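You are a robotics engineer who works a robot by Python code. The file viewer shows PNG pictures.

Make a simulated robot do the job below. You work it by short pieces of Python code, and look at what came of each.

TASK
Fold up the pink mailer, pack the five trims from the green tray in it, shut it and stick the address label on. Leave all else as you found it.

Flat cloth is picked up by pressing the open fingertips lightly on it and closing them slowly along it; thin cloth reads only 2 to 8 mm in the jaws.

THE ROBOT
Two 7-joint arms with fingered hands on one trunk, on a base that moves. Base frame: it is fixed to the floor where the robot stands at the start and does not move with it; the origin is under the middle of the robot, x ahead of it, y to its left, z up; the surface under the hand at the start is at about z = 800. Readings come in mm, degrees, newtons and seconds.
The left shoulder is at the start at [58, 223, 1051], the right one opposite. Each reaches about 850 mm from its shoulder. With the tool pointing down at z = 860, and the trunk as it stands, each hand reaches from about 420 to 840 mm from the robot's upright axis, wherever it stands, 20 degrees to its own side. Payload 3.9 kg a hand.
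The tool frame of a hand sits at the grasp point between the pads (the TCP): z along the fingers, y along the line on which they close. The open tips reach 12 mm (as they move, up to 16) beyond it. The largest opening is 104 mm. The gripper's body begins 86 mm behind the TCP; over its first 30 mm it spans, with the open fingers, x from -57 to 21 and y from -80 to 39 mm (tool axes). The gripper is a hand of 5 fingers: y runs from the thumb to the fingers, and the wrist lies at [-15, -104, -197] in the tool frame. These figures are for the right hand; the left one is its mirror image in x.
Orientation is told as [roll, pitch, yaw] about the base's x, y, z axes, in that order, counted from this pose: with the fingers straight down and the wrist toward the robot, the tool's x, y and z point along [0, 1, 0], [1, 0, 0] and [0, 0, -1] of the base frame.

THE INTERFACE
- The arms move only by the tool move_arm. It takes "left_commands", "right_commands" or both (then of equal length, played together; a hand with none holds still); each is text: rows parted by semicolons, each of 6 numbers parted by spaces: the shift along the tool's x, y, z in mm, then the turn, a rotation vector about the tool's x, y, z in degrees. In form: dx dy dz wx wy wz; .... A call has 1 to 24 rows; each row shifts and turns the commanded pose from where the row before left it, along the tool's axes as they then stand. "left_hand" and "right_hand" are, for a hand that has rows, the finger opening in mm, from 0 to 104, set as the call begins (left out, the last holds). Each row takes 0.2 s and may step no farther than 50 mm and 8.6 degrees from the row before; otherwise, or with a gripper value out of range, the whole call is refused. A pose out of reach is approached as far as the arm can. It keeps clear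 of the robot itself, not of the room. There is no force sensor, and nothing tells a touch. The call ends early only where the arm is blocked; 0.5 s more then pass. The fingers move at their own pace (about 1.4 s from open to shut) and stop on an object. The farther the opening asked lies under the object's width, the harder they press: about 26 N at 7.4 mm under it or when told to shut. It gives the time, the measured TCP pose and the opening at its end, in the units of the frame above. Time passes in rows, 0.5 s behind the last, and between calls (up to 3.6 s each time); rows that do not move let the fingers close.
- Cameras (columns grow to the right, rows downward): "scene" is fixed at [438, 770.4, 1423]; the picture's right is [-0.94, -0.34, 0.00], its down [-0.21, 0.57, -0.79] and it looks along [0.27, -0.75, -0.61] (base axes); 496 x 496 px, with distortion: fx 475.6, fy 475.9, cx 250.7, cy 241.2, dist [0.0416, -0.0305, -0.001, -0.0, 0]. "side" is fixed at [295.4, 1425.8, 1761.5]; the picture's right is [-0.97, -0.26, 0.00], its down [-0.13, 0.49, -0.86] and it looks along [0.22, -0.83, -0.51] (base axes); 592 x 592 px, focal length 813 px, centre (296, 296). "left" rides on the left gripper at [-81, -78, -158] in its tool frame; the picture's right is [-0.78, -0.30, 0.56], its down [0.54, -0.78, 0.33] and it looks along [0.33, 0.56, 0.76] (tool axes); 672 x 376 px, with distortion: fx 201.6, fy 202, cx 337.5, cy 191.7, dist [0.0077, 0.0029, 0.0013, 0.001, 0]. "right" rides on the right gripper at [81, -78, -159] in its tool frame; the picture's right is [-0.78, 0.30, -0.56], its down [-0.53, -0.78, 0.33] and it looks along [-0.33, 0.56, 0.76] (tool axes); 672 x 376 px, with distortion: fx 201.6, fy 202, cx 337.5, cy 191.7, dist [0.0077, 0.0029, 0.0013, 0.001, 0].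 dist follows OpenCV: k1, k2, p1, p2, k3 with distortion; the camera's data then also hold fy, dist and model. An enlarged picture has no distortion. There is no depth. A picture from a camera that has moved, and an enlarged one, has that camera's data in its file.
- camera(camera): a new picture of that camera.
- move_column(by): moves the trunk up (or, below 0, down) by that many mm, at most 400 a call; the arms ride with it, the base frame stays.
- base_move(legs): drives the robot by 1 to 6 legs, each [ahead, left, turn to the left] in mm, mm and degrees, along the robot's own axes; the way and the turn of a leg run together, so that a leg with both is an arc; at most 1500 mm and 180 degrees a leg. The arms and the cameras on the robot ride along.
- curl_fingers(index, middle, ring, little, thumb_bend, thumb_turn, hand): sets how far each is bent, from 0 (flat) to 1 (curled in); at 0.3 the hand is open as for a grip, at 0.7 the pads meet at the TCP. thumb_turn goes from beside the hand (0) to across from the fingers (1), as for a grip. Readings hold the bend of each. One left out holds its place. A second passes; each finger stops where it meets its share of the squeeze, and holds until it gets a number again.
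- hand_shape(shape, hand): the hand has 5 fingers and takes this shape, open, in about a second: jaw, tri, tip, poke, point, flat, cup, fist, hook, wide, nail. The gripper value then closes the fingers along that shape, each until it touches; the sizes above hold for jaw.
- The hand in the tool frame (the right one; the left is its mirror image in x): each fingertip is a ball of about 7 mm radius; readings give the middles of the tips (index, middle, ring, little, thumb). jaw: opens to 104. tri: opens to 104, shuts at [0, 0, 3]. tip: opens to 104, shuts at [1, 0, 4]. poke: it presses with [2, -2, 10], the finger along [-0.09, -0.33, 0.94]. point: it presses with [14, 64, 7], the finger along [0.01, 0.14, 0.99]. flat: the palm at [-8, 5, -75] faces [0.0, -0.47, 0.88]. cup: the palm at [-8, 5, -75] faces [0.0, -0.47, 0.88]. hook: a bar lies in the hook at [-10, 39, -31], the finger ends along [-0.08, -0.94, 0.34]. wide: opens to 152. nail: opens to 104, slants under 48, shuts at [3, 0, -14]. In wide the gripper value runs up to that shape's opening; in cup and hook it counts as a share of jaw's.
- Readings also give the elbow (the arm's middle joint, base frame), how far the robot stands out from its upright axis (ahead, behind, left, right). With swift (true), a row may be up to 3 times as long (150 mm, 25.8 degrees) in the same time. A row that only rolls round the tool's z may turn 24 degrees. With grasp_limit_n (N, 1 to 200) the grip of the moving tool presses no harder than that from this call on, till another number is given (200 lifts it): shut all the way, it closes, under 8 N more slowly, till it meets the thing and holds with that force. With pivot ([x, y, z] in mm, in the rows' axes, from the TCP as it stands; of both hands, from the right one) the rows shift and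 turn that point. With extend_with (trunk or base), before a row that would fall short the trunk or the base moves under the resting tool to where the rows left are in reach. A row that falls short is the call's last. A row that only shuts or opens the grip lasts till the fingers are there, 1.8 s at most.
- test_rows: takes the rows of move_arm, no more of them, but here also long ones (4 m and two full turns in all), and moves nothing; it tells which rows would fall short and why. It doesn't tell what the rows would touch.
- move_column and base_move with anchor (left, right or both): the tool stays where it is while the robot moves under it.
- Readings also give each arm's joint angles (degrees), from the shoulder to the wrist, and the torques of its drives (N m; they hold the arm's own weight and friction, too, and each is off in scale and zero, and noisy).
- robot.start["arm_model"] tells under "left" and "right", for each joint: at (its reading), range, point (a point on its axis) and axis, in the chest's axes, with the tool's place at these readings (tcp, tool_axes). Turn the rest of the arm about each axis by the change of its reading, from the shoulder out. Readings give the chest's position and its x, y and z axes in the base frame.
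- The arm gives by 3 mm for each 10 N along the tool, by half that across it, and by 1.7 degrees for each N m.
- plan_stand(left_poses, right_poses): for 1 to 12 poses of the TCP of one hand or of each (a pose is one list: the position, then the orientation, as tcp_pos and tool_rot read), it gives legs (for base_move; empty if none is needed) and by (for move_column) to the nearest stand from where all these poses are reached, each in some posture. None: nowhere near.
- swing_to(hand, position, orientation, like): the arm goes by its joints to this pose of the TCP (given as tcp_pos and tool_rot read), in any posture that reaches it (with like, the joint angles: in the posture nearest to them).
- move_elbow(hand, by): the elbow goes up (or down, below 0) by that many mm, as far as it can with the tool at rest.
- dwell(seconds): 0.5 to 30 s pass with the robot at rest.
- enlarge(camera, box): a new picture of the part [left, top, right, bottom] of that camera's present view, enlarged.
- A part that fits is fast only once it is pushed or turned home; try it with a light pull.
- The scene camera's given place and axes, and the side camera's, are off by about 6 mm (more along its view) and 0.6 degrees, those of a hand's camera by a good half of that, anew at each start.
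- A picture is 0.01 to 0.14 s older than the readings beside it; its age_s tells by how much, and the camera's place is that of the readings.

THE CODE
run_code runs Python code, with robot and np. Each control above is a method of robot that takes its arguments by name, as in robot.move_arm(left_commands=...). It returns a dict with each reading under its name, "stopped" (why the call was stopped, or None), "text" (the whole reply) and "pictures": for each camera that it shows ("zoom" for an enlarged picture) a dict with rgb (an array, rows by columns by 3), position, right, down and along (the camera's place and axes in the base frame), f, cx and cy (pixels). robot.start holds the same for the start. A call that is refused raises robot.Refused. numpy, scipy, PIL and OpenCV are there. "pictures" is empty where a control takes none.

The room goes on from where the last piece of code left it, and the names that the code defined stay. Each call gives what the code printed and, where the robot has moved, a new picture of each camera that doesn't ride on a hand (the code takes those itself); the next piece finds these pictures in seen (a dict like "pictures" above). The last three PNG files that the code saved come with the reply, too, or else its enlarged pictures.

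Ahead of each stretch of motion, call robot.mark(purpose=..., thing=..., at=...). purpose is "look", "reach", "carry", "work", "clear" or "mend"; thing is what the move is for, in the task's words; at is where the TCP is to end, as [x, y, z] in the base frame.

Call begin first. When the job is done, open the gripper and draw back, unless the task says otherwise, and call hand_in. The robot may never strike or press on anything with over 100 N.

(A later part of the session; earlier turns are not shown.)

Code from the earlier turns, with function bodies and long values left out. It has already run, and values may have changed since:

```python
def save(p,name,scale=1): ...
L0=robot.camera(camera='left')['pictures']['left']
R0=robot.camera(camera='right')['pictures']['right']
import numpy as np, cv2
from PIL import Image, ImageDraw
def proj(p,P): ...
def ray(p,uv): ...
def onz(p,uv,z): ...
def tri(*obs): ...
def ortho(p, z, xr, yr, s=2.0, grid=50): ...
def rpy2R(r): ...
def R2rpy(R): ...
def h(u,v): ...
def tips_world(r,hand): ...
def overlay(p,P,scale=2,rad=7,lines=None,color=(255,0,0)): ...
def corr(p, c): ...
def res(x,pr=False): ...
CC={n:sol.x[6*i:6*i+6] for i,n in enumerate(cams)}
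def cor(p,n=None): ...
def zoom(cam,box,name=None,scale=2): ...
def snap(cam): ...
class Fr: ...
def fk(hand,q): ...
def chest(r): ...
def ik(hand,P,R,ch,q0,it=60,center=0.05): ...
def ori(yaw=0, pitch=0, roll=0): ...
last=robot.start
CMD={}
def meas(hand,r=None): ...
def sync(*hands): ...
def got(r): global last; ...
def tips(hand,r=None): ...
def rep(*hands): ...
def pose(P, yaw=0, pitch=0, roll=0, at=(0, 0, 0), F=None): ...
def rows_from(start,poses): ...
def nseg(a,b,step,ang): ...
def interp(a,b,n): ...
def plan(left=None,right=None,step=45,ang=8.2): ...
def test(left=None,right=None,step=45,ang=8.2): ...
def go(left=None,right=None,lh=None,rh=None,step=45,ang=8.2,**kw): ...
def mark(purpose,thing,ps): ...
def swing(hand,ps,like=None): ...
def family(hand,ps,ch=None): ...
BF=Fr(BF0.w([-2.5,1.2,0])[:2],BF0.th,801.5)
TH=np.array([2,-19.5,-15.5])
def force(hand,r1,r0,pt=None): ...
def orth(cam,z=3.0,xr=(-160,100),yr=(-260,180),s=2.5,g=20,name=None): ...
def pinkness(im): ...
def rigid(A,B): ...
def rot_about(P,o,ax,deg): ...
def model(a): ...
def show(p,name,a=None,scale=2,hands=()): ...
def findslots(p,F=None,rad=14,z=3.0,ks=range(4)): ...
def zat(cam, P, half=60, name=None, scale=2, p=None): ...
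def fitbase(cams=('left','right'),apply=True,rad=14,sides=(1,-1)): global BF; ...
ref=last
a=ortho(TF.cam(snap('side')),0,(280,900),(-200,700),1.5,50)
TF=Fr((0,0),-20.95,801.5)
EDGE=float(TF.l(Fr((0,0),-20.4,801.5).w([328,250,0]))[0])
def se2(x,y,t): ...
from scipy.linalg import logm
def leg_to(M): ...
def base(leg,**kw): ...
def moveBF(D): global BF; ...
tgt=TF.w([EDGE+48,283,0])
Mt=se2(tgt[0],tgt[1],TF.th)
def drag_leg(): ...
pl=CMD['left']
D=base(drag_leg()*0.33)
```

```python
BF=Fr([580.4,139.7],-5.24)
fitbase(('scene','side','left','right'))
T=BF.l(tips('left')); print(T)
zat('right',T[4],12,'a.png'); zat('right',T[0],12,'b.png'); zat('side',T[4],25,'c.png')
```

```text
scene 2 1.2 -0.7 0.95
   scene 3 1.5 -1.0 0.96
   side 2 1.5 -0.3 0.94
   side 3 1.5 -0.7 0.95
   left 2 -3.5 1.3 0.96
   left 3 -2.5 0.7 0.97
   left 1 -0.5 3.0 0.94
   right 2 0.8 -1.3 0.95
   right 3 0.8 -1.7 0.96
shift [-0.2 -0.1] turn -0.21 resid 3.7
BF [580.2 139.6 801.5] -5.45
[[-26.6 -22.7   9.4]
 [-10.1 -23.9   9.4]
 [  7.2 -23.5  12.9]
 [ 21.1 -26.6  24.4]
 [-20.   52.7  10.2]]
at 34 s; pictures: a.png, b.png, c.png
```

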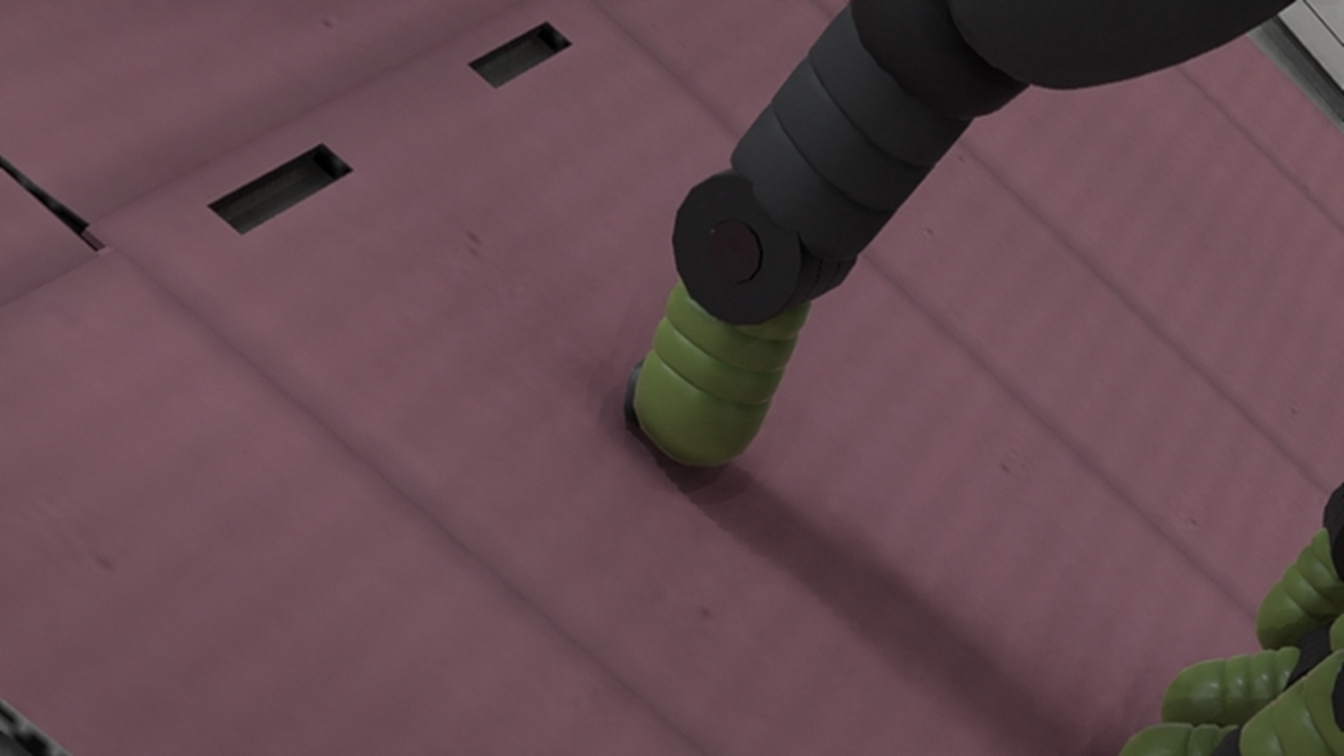

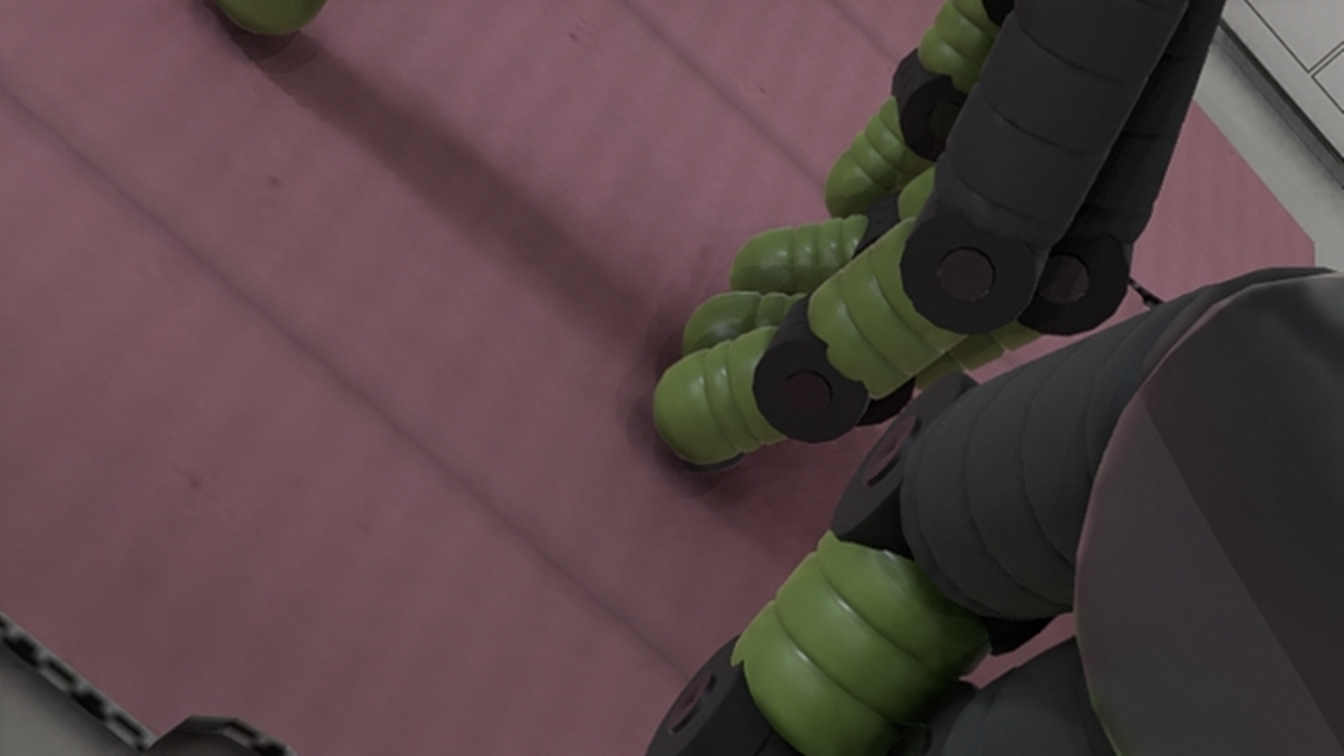

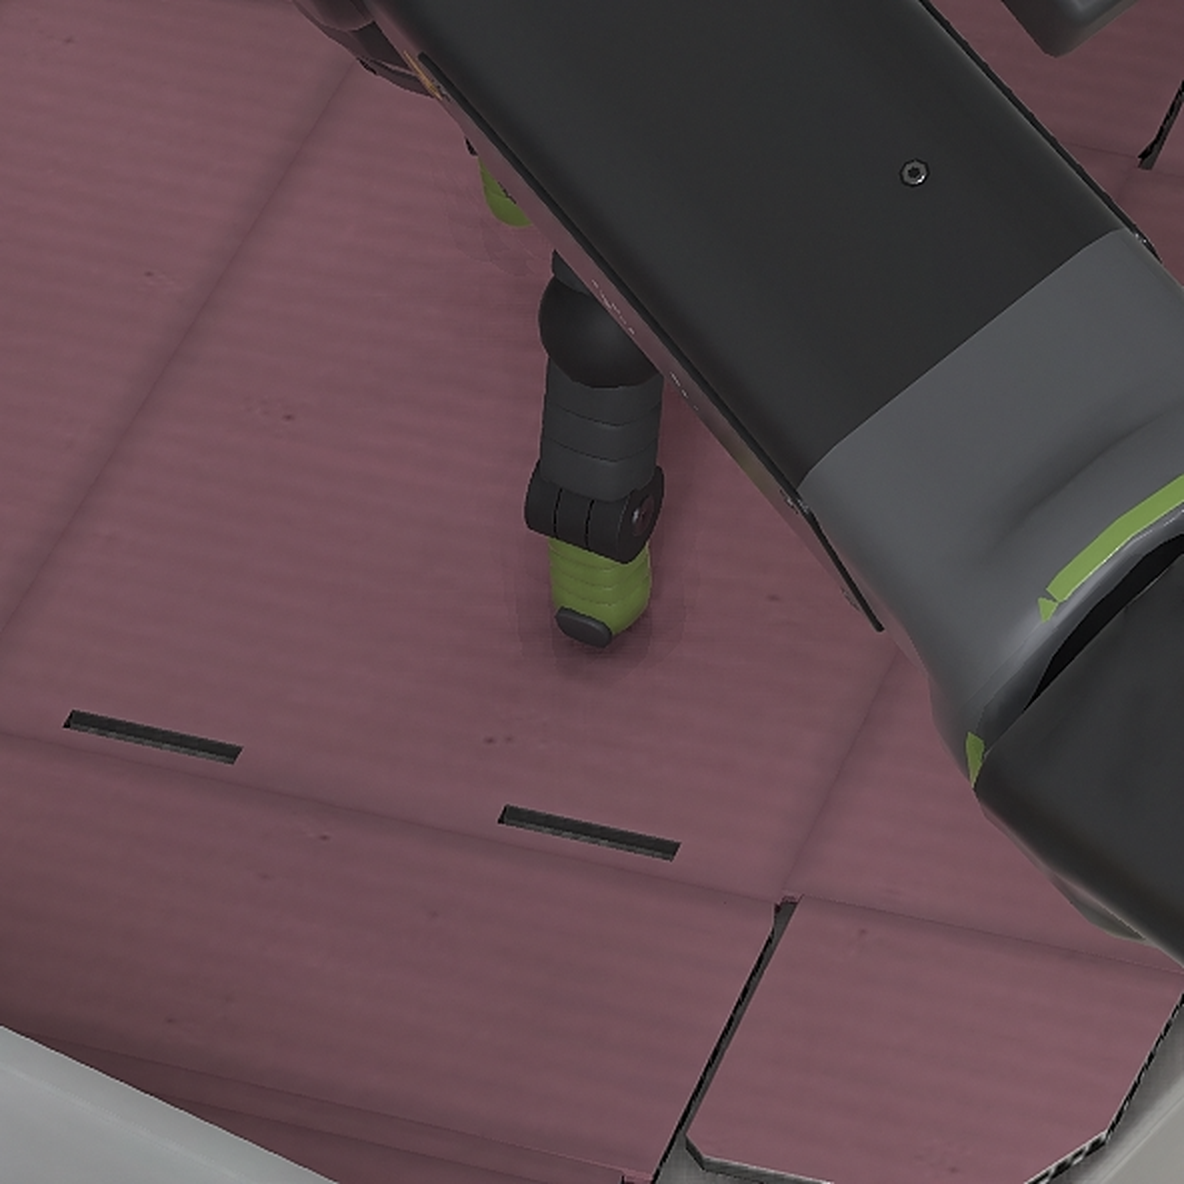

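```python
mark('mend','pink mailer',BF.w([-10,0,20]))
sync()
go([pose([-15,12,28],-88)],None,step=12)
r=got(robot.hand_shape(shape='wide',hand='left')); print(r['left_fingertips'],r['left_finger_gap'],r['left_bend'])
rep('left'); save(snap('right'),'a.png',2)
```

```text
[[-6.2, 81.8, -13.7], [11.7, 80.6, -10.9], [27.7, 80.5, -14.2], [44.7, 74.4, -33.2], [1.2, -81.7, -13.2]] 148.9 [0.14, 0.18, 0.15, 0.05, 0.0, 1.0]
left t 35.9 box [-15.5  12.3  28.4] ypr [-88.    0.2  -0.1] err [-0.5  0.3  0.4] 0.2 gap 148.9 bend [0.14, 0.18, 0.15, 0.05, 0.0, 1.0]
   tips [-18.8 -69.7  42.4] [ -0.9 -67.8  39.6] [ 15.  -67.2  42.8] [ 31.8 -60.4  61.8] [-17.2  94.   41.3] 
   q [ 63.6  19.7 -45.   67.5  77.1 -80.4 -49.5] elb [-251.2  284.5  161.8]
at 36 s; pictures: scene, side, a.png
```

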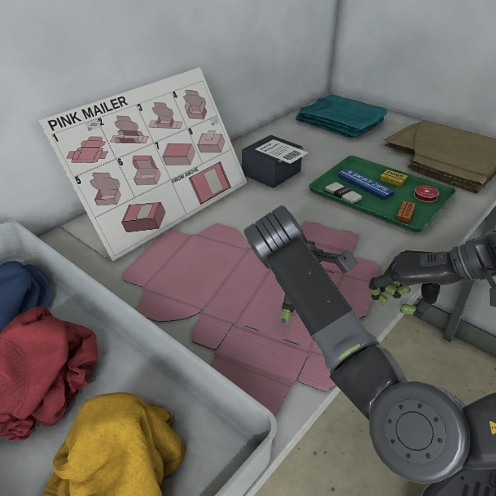

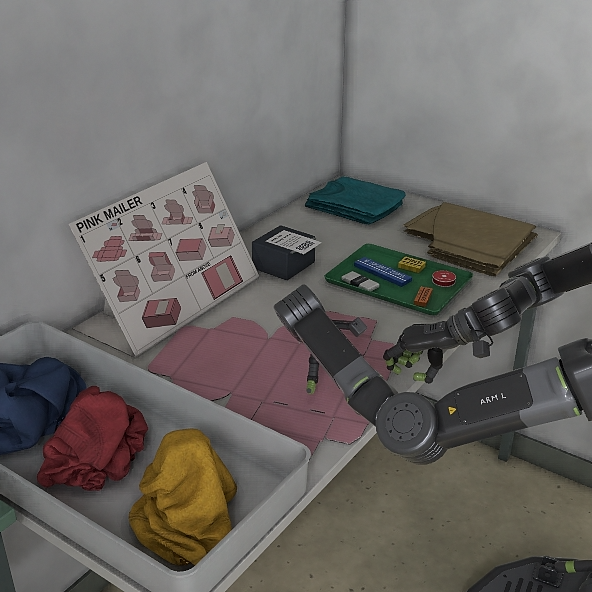

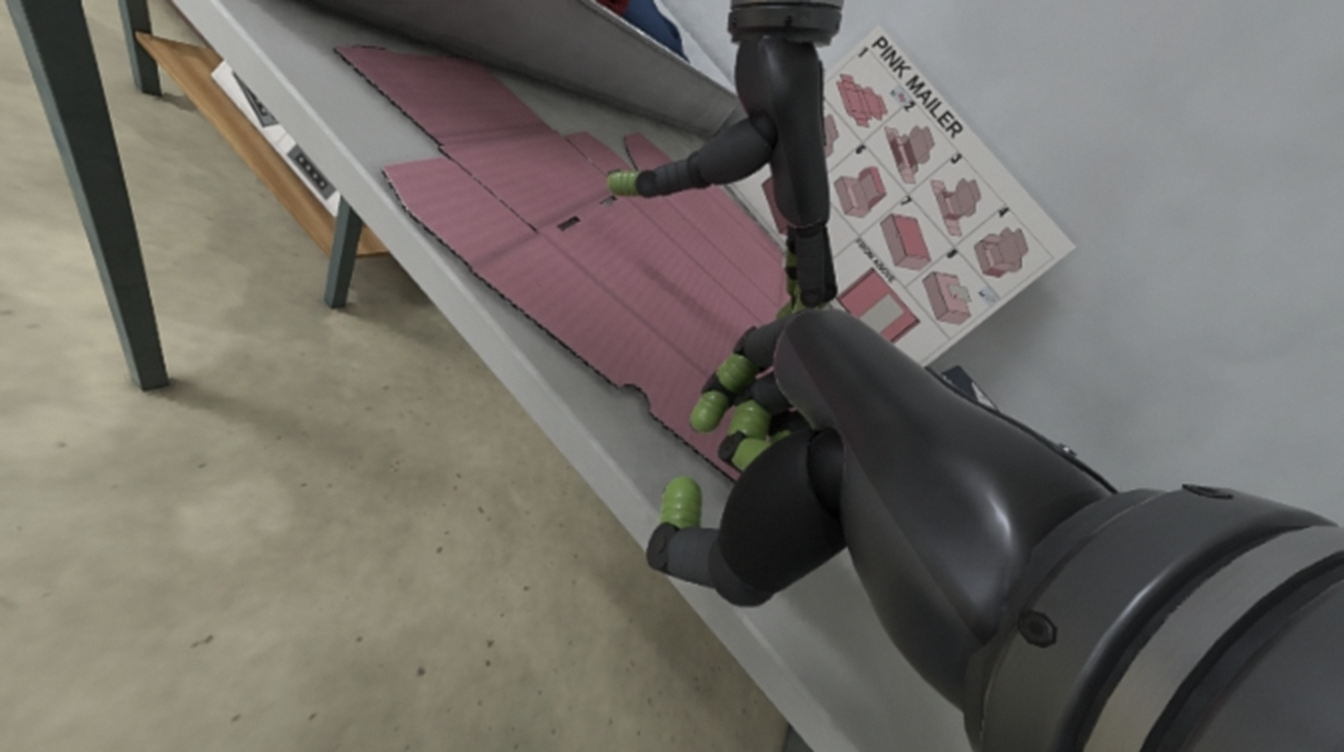

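```python
def app(D,ps):
    R=np.eye(3); R[:2,:2]=D[:2,:2]; return (R@ps[0]+np.r_[D[:2,2],0],R@ps[1])
Lp0=pose([-5,6,-7.5],-88)
ref=last
mark('carry','pink mailer',app(D,Lp0))
go([pose([-5,6,6],-88),Lp0,app(D,Lp0)],None,step=[15,7,12])
rep('left'); print(force('left',last,ref))
moveBF(D); fitbase(('scene','side','left','right'),apply=False,rad=20); show(snap('right'),'a.png')
```

```text
left t 38.1 box [-45.   -8.6  -5.8] ypr [-93.    0.1   0.1] err [ 0.5 -0.5  1.7] 0.4 gap 151.5 bend [0.14, 0.16, 0.13, 0.0, 0.0, 1.0]
   tips [-55.  -91.1   9.2] [-38.1 -93.1   7.5] [-20.8 -93.3  11.8] [ -3.1 -89.1  32.5] [-41.1  74.9   9.3] 
   q [ 59.4  18.4 -46.5  70.4  76.  -78.9 -51.8] elb [-264.   280.3  142.9]
(array([-1.6,  0.4, -4. ]), array([ 0.1,  0.1, -0.1,  0.1,  0. , -0. , -0.2]))
too few slots
at 38 s; pictures: scene, side, a.png
```

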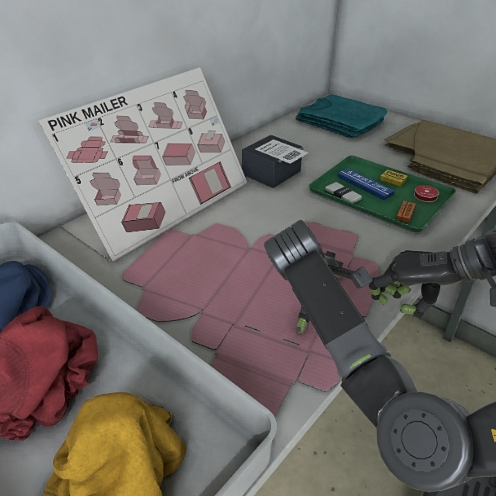

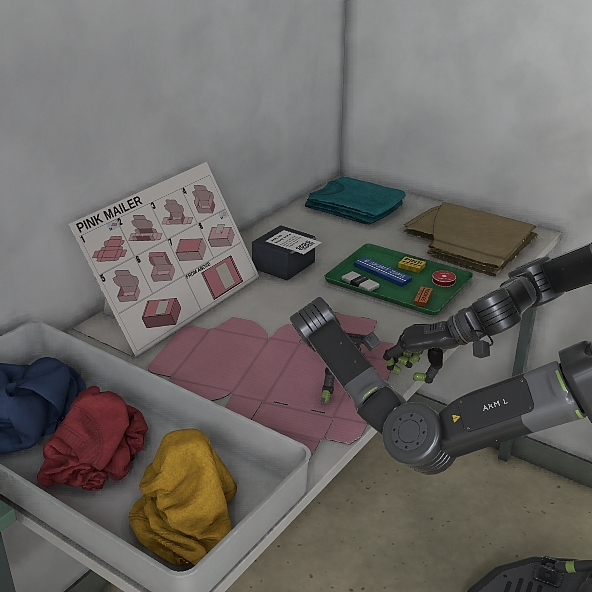

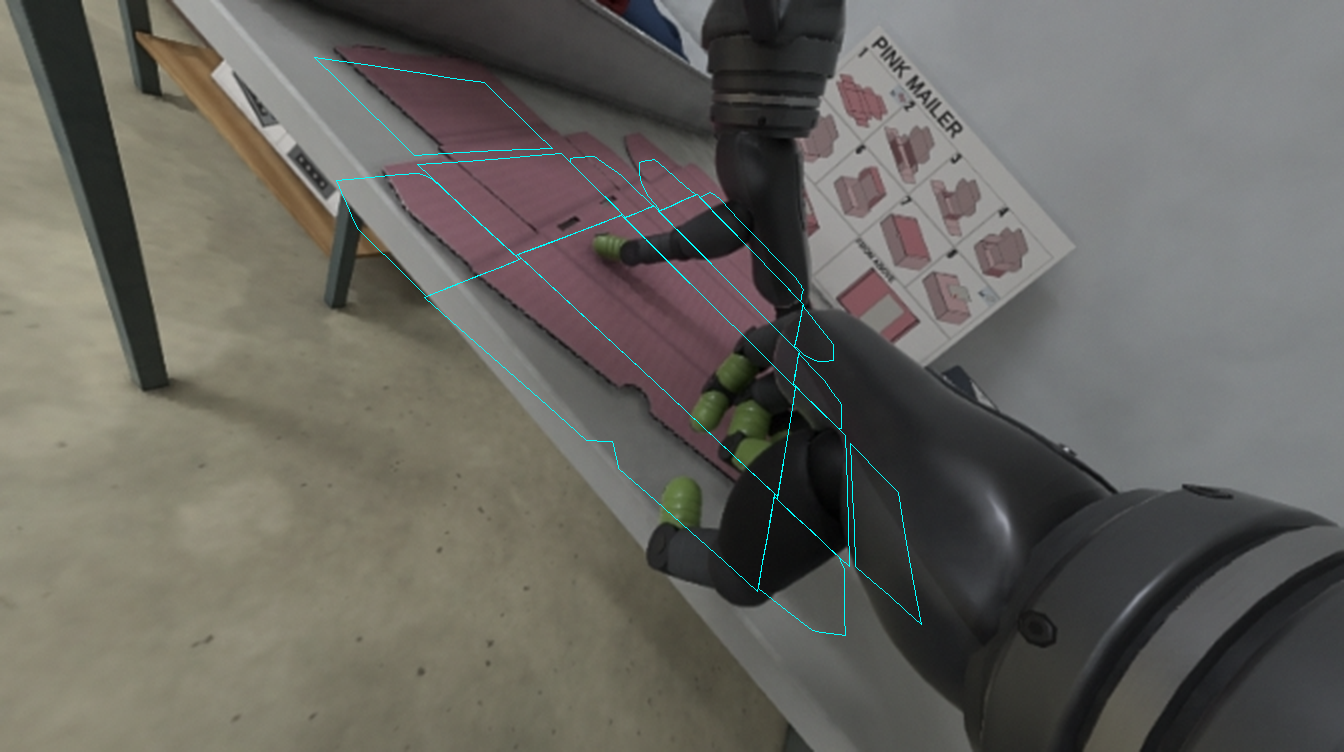

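```python
BF=Fr([580.2,139.6],-5.45)
fitbase(('scene','side','left','right'),apply=False)
zat('scene',[330,-80,3],30,'a.png'); T=BF.l(tips('left')); zat('scene',T[4],25,'b.png'); zat('left',T[1],30,'c.png')
print(last['left_joint torques'],ref['left_joint torques'],last['left_fingertips'])
```

```text
scene 2 1.2 -0.3 0.95
   scene 3 1.2 -1.0 0.96
   side 2 1.5 -0.3 0.95
   side 3 1.5 -0.7 0.95
   right 2 0.8 -1.0 0.96
   right 3 0.8 -1.7 0.96
shift [ 1.9 -0.8] turn 0.44 resid 0.6
[10.87, 0.84, 2.56, 3.29, 0.56, -0.07, -0.07] [13.39, 0.5, 4.13, 3.98, 0.72, 0.48, 0.07] [[-5.7, 82.9, -14.9], [11.2, 84.0, -13.1], [28.5, 83.3, -17.4], [46.0, 78.3, -38.1], [-0.4, -83.6, -15.2]]
at 38 s; pictures: a.png, b.png, c.png
```

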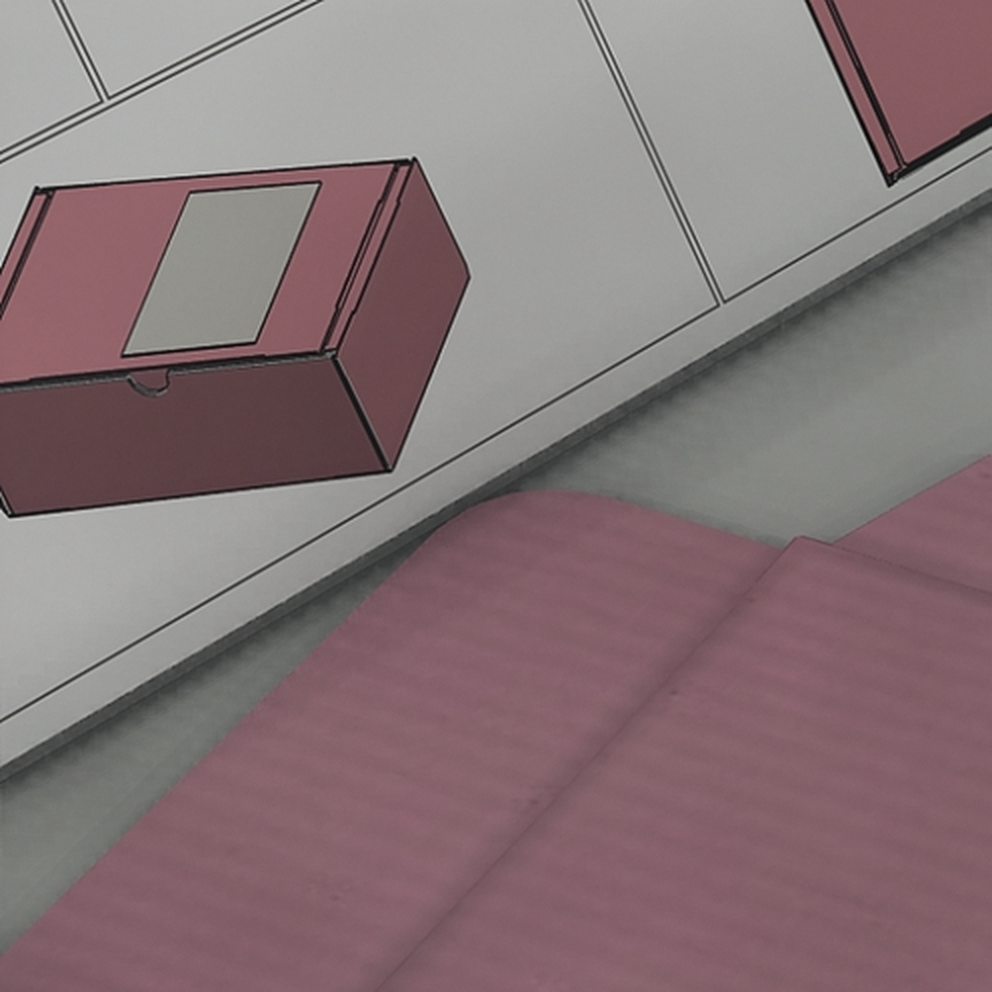

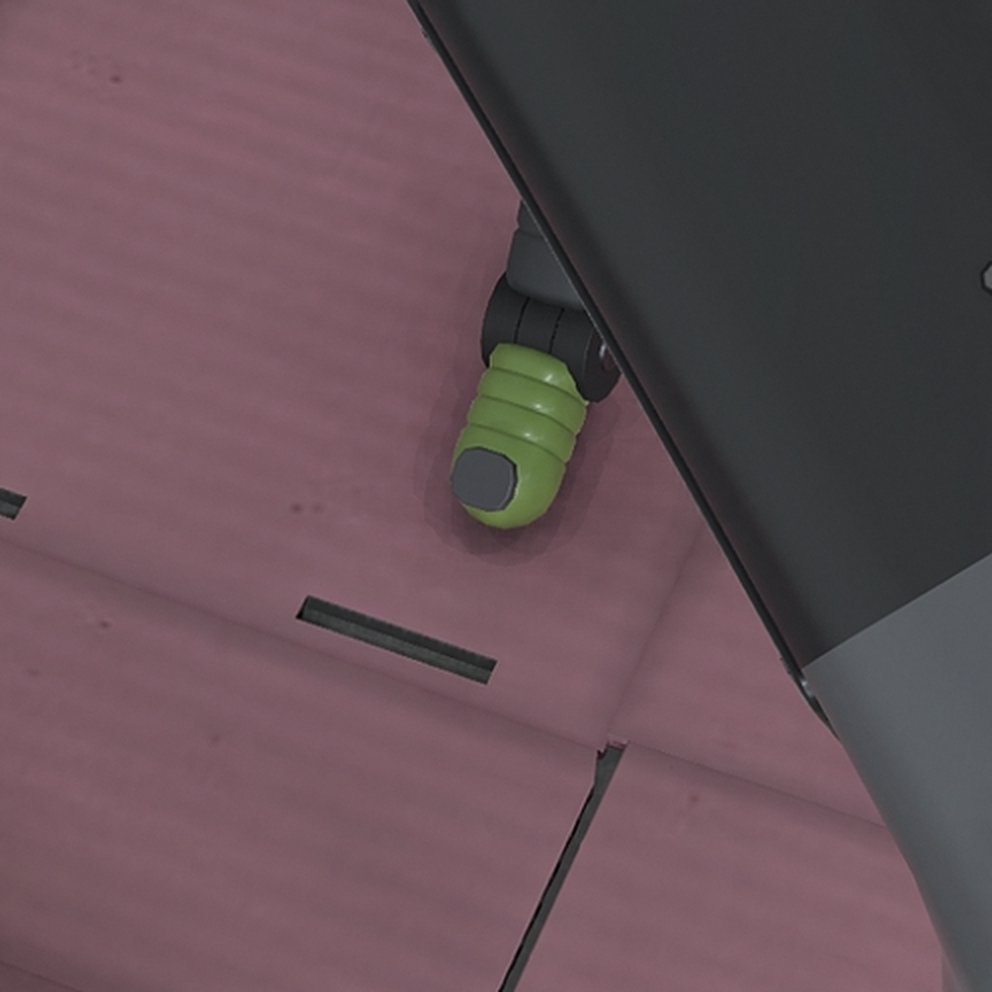

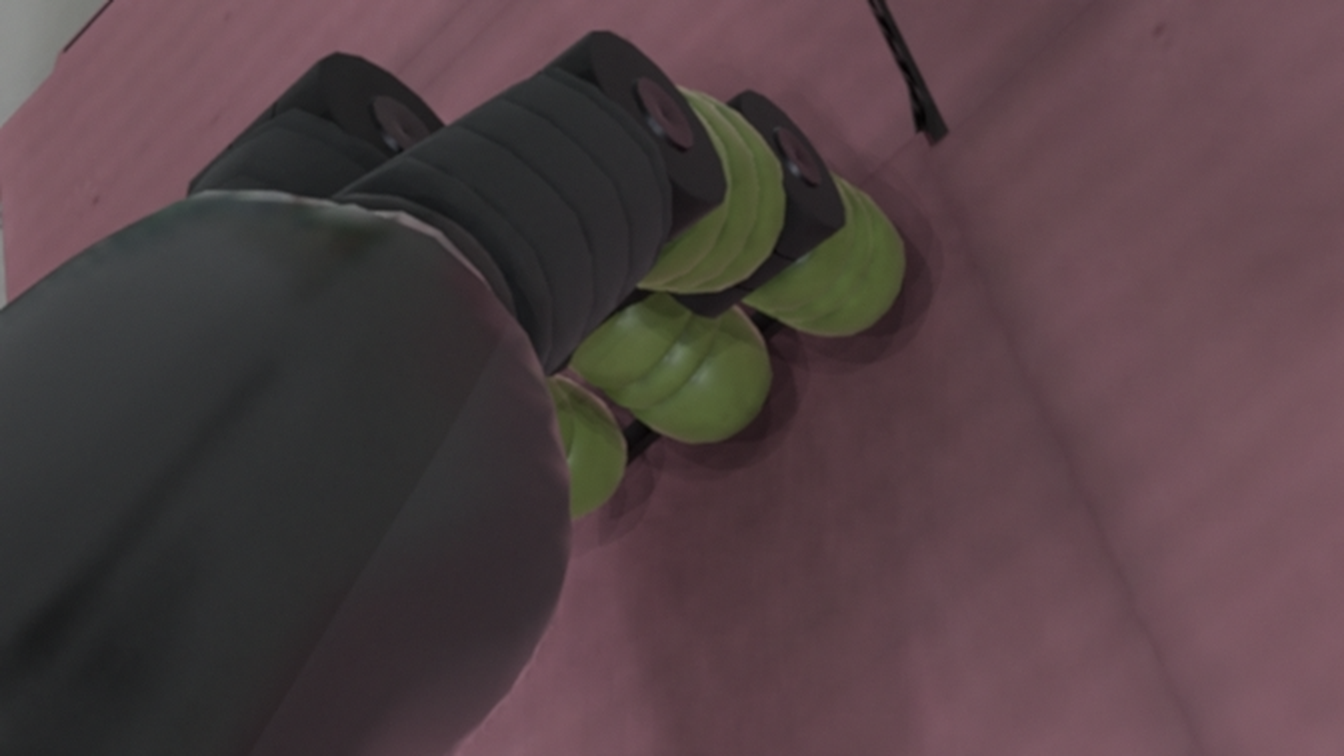

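```python
p,R=CMD['left']; L1=(p+[0,0,-7],R)
Dh=np.real(__import__('scipy.linalg',fromlist=['expm']).expm(logm(D)*0.6))
pr,Rr=CMD['right']
ref=last
mark('carry','pink mailer',app(Dh,L1))
go([L1,app(Dh,L1)],[(pr+BF.R@[-10,-3,0],Rr),(pr+BF.R@[-25,-8,0],Rr)],step=[5,8])
rep('left'); print(force('left',last,ref))
fitbase(('scene','side','left','right'),apply=False,rad=28); show(snap('right'),'a.png')
```

```text
left t 40.0 box [-68.9 -16.5  -7.3] ypr [-96.3   0.3   0.3] err [ 1.5 -1.8  7.2] 0.4 gap 151.4 bend [0.14, 0.16, 0.13, 0.0, 0.0, 1.0]
   tips [-84.3 -98.    7. ] [ -66.6 -100.4    6.5] [ -49.9 -102.4   10.7] [-32.1 -99.2  31.4] [-60.2  66.7   7.5] 
   q [ 57.4  19.1 -46.9  75.   76.3 -79.7 -51.7] elb [-267.3  282.4  133.7]
(array([-4.2, -1.3, -8.6]), array([ 1.2,  0.5, -1.1,  0.4, -0.1,  0.1,  0.2]))
   scene 2 -13.5 -8.3 0.94
   scene 3 -13.2 -6.0 0.94
   side 2 -13.2 -8.0 0.94
   side 3 -13.5 -5.7 0.93
   right 2 -10.5 -7.3 0.95
   right 3 -11.5 -5.0 0.95
shift [-15.8  -6.7] turn -1.83 resid 2.1
at 40 s; pictures: scene, side, a.png
```

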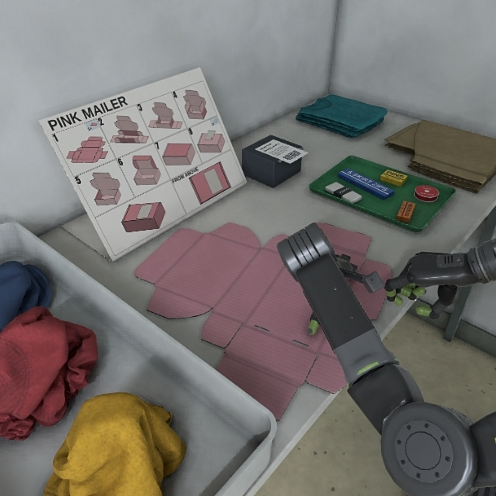

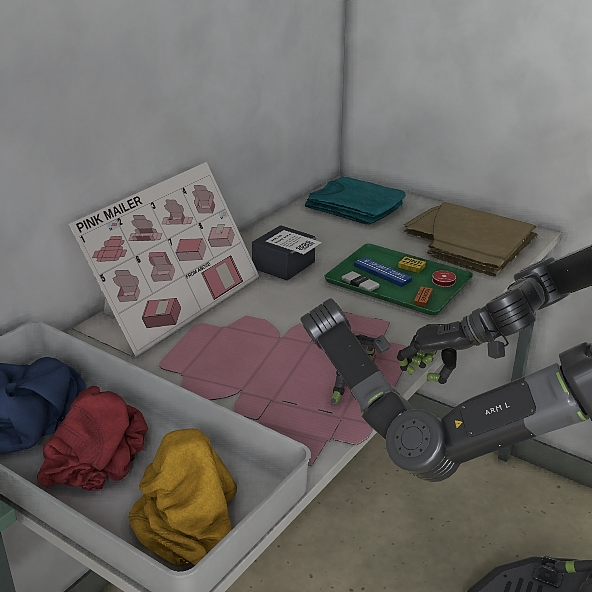

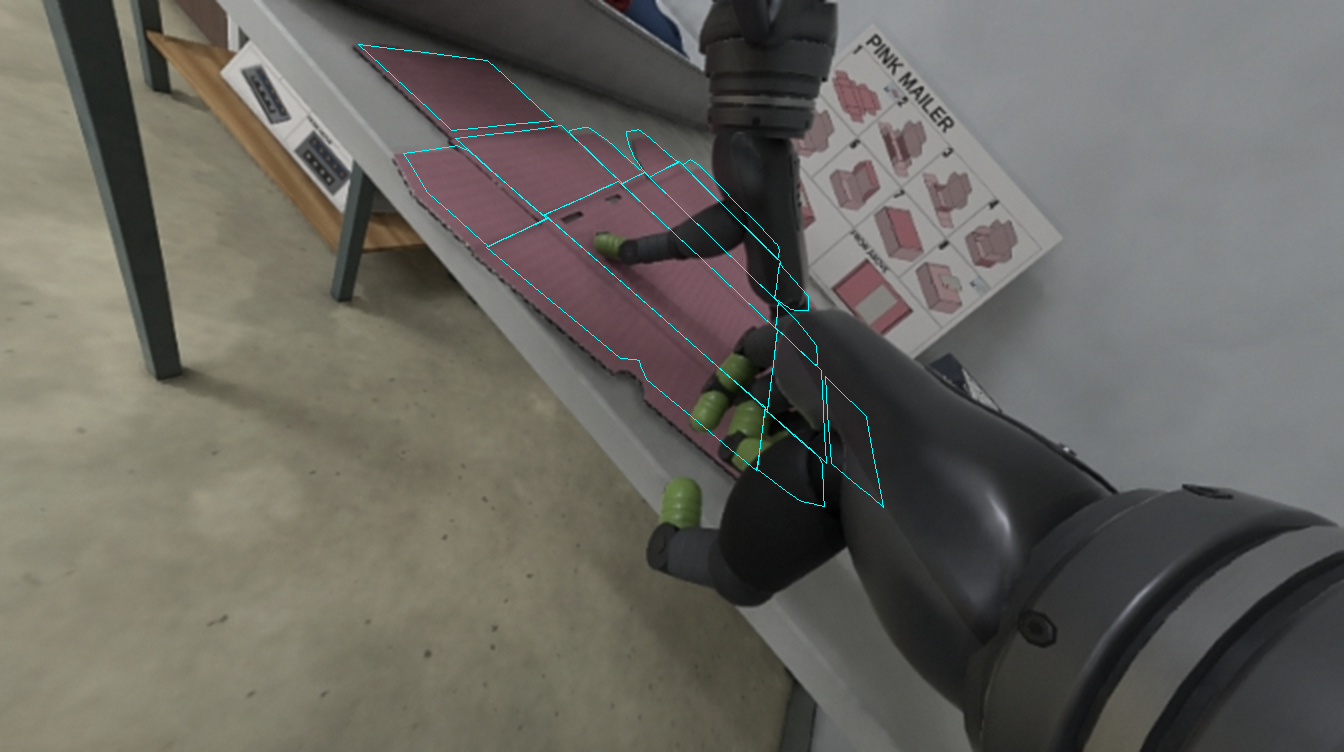

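```python
Z0=799.0
Fr.__init__.__defaults__=(Z0,)
OFF={'scene':np.array([-2.,0.3,-2.5]),'side':np.array([-2.,0.3,-2.5])}
def cor(p,n=None):
    n=n or p['cam']; q=corr(p,CC[n]); q['cam']=n; q['position']=q['position']+OFF.get(n,0); return q
BF=Fr(BF.w([-17,-6.7,0])[:2],BF.th-1.9); TF=Fr((0,0),-20.95); EDGE=324
fitbase(('scene','side','left','right'))
rep('left')
Lw=pose([8,0,-12],-88)
mark('carry','pink mailer',Fr(tgt,TF.th).w([8,0,-5]))
p,R=CMD['left']
go([(p+[0,0,20],R),pose([8,0,6],-88),Lw],None,step=[12,35,7])
tgt=TF.w([EDGE+48,283,0]); Mt=se2(tgt[0],tgt[1],TF.th)
print(drag_leg())
D=base(drag_leg()*0.6); moveBF(D); rep(); print(last['robot x, y, heading'])
fitbase(('scene','side','left','right'),rad=25); show(snap('right'),'a.png')
```

```text
scene 2 -1.8 0.0 0.95
   scene 3 -1.8 -0.3 0.95
   side 2 -1.5 0.0 0.95
   side 3 -1.8 0.0 0.95
   right 2 9.2 2.0 0.95
   right 3 6.8 2.0 0.96
shift [1.7 0.6] turn 0.09 resid 7.7
BF [564.4 134.9 799. ] -7.26
left t 40.0 box [-53.3 -12.1  -4.8] ypr [-94.5   0.3   0.3] err [ 1.5 -1.7  7.2] 0.4 gap 151.4 bend [0.14, 0.16, 0.13, 0.0, 0.0, 1.0]
   tips [-66.1 -94.    9.5] [-48.2 -95.9   9. ] [-31.5 -97.3  13.2] [-13.8 -93.5  33.9] [-47.1  71.4  10. ] 
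   q [ 57.4  19.1 -46.9  75.   76.3 -79.7 -51.7] elb [-261.   280.4  136.2]
[-123.5   96.6  -13.7]
left t 43.7 box [ 7.5 -1.  -3.6] ypr [-88.    1.    0.5] err [-0.5 -1.   8.4] 1.1 gap 151.7 bend [0.14, 0.16, 0.13, 0.0, 0.0, 1.0]
   tips [  4.3 -83.7  11.7] [ 19.3 -82.7  10.3] [ 38.7 -83.   15.5] [ 55.8 -77.   36.3] [ 3.7 82.7 11.1] 
   q [ 62.8  14.7 -44.9  58.4  75.9 -77.1 -57.2] elb [-243.4  257.3  157. ]
right t 43.7 box [-180.3  -34.4   24.7] ypr [11.1 15.9  0.3] err [-1.1  1.3 -0.4] 0.4 gap 24.2 bend [0.71, 0.93, 0.95, 0.96, 0.5, 1.0]
   tips [-166.7  -29.8   43.3] [-195.6  -46.7   68.5] [-196.4  -62.8   76.2] [-196.9  -76.    82. ] [-203.8  -37.    33.3] 
   q [ 49.3  24.3 -75.2 128.2   1.6 -90.3  66.8] elb [-361.1 -371.7  102.9]
[-68.8, 274.9, -20.9]
   scene 2 4.8 15.7 0.77
   scene 3 5.8 6.3 0.76
   side 2 5.2 15.7 0.77
   side 3 5.8 6.7 0.76
   right 2 11.5 17.0 0.76
   right 3 10.5 7.3 0.75
shift [20.2 12.3] turn 7.35 resid 4.5
BF [518.4 134.2 799. ] -8.32
at 44 s; pictures: scene, side, a.png
```

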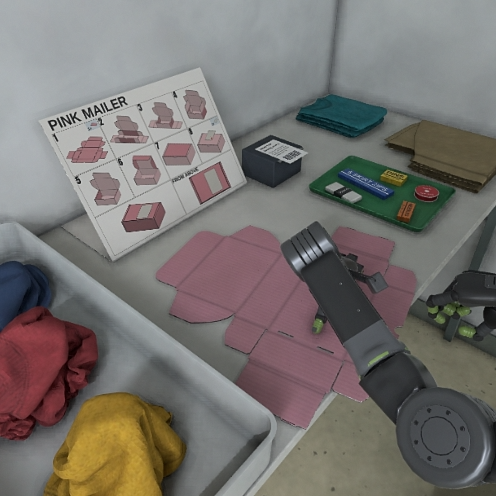

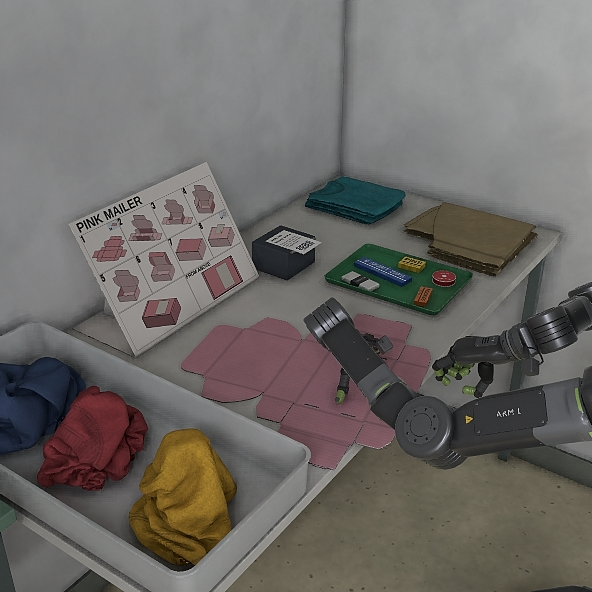

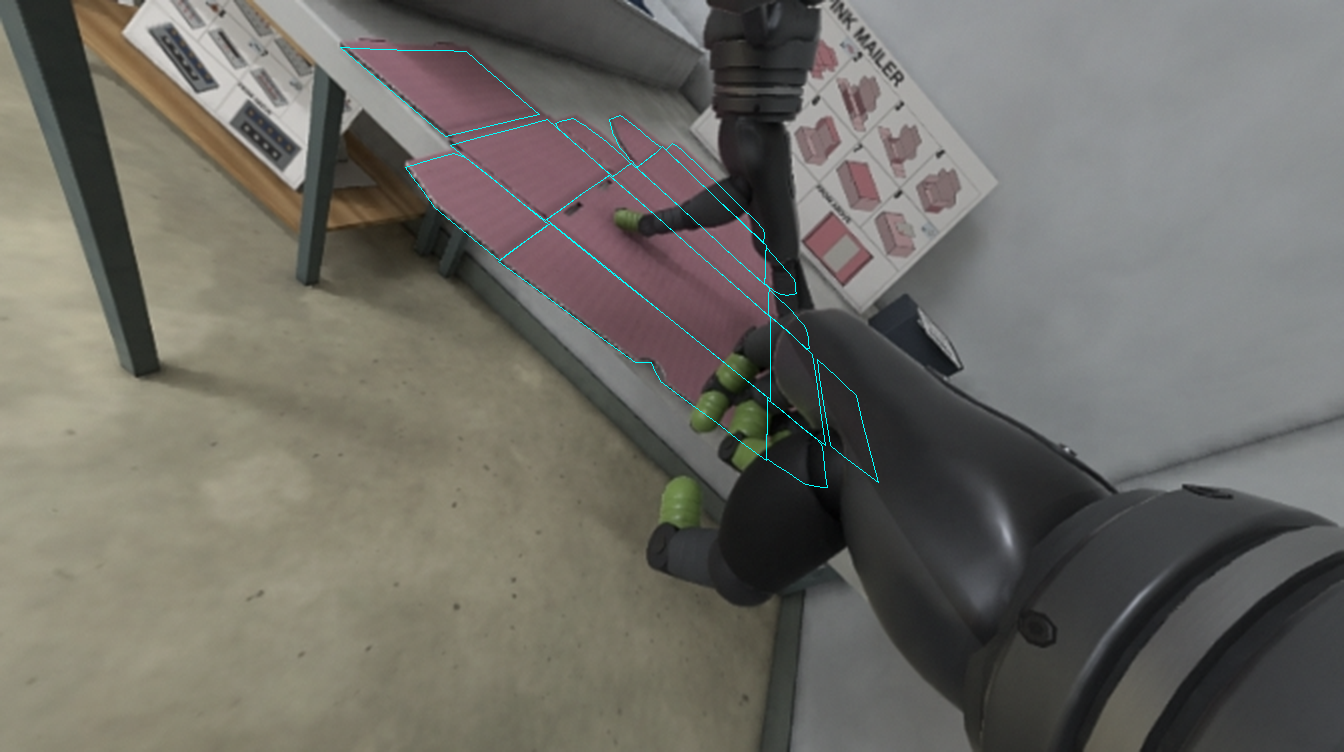

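```python
OFF['right']=np.array([0,0,-2.5])
fitbase(('scene','side','left','right'))
mark('mend','pink mailer',CMD['left'])
r=got(robot.curl_fingers(index=0,middle=0,ring=0,hand='left')); print(r['left_fingertips'],r['left_bend'])
rep('left'); T=BF.l(tips('left')); zat('left',T[1],35,'a.png'); save(snap('right'),'b.png',2)
```

```text
scene 2 -2.2 -0.3 0.96
   scene 3 -1.8 -0.3 0.96
   side 2 -1.8 0.0 0.95
   side 3 -2.2 0.0 0.95
   right 2 -1.5 -0.7 0.96
   right 3 -1.8 -0.7 0.96
shift [-1.9 -0.3] turn 0.0 resid 0.4
BF [516.5 134.1 799. ] -8.32
[[-11.7, 95.3, -25.1], [10.2, 101.8, -18.8], [32.1, 93.7, -21.3], [46.0, 78.3, -38.1], [-0.8, -83.5, -16.2]] [0.0, 0.04, 0.04, 0.0, 0.0, 1.0]
left t 45.1 box [-11.4 -10.9  -3.6] ypr [-95.5   1.    0.4] err [ 0.4 -0.6  8.4] 1.1 gap 166.1 bend [0.0, 0.04, 0.04, 0.0, 0.0, 1.0]
   tips [ -32.3 -104.2   23.1] [ -11.1 -112.8   17. ] [  11.4 -106.8   19.6] [ 26.7 -92.5  36.2] [-4.3 72.6 11.1] 
   q [ 62.8  14.7 -44.9  58.8  75.7 -77.3 -56.9] elb [-228.3  277.1  157. ]
at 45 s; pictures: scene, side, a.png, b.png
```

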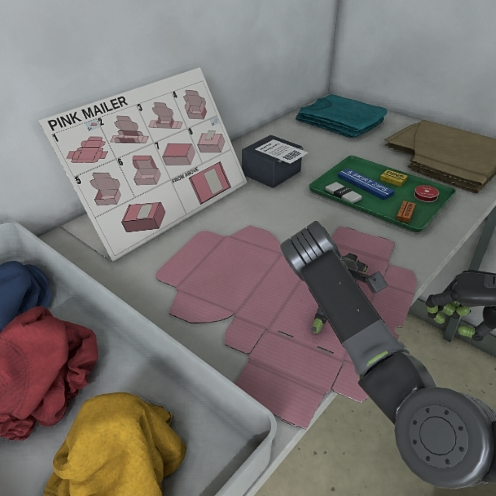

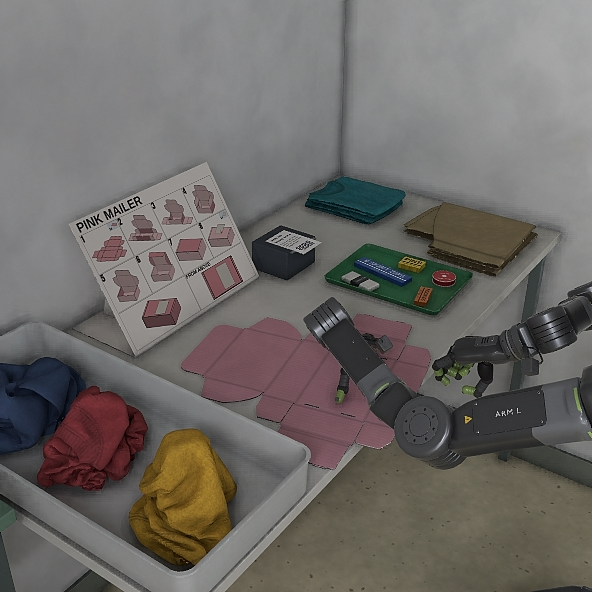

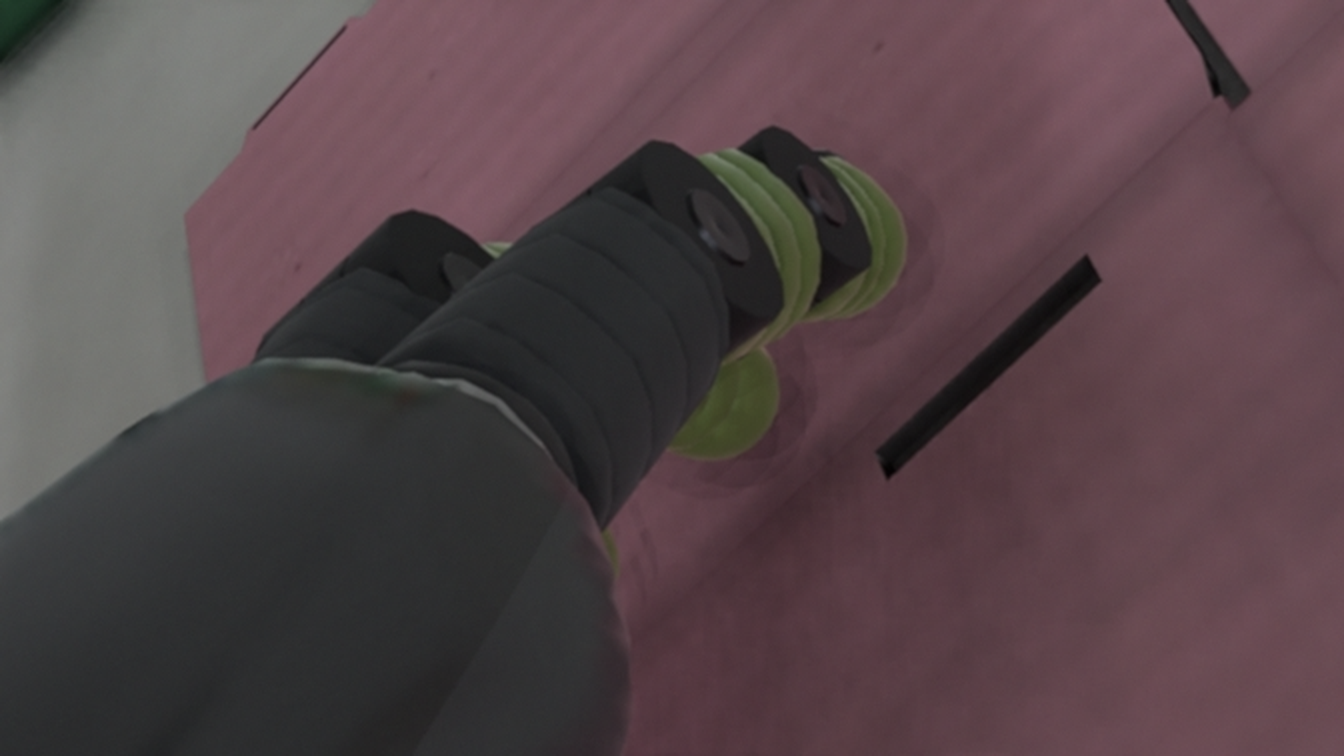

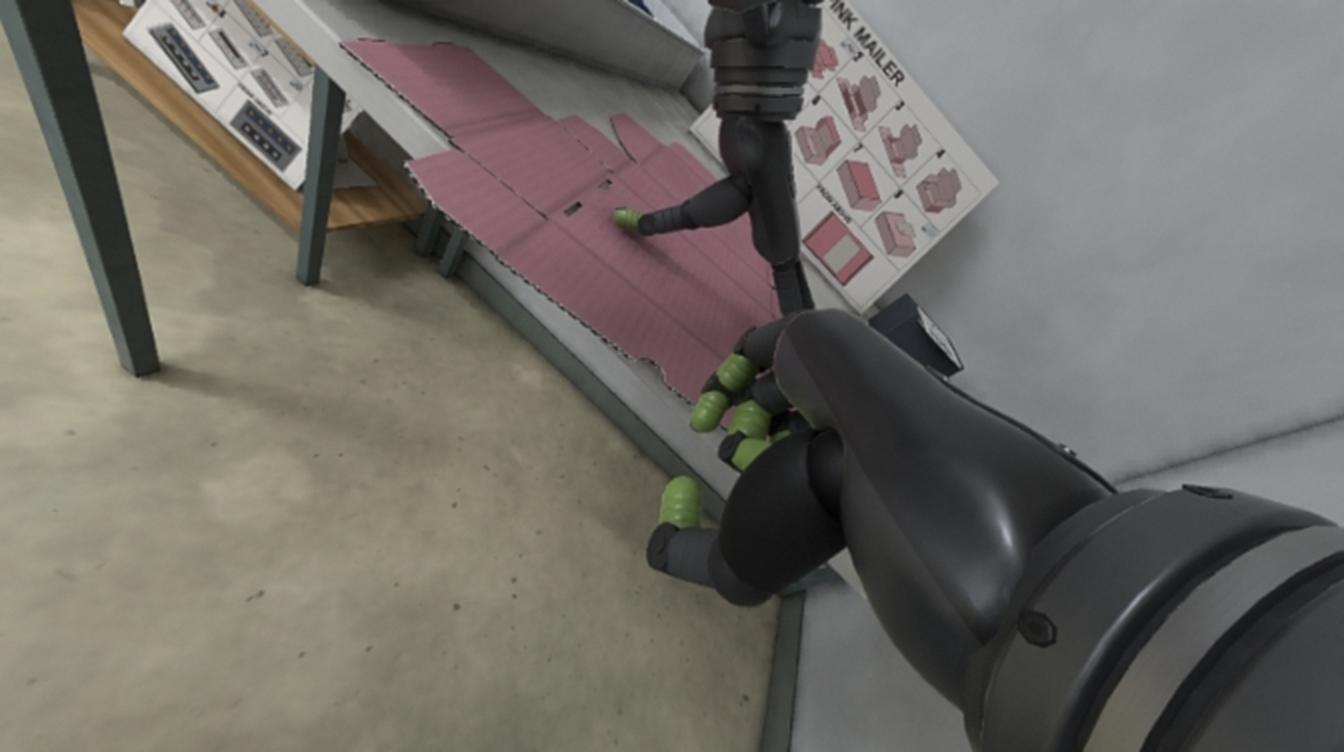

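```python
L1=pose([-11.6,-10.3,-18],-95.5,-1.6)
b=TF.w([EDGE+48+55,276,0]); F1_=Fr(b,TF.th)
L2=pose([-11.6,-10.3,-18],-95.5,-1.6,F=F1_)
mark('carry','pink mailer',L2)
go([L1,L2],None,step=[4,6],ang=2.5)
BF=F1_; rep('left')
fitbase(('scene','side','left','right'),rad=25); show(snap('right'),'a.png'); print(TF.l(BF.c))
```

```text
left t 47.1 box [-11.2 -10.   -8.7] ypr [-95.2  -1.4   0.6] err [0.4 0.3 9.3] 0.7 gap 166.2 bend [0.0, 0.0, 0.01, 0.0, 0.0, 1.0]
   tips [ -31.8 -104.4   13.9] [ -10.9 -117.3   11.5] [  11.2 -109.8   13.4] [ 27.1 -92.9  28. ] [-4.2 74.3 10.2] 
   q [ 66.2   8.6 -47.5  50.7  77.  -82.  -67.9] elb [-262.2  218.2  170. ]
too few slots
[427. 276.   0.]
at 47 s; pictures: scene, side, a.png
```

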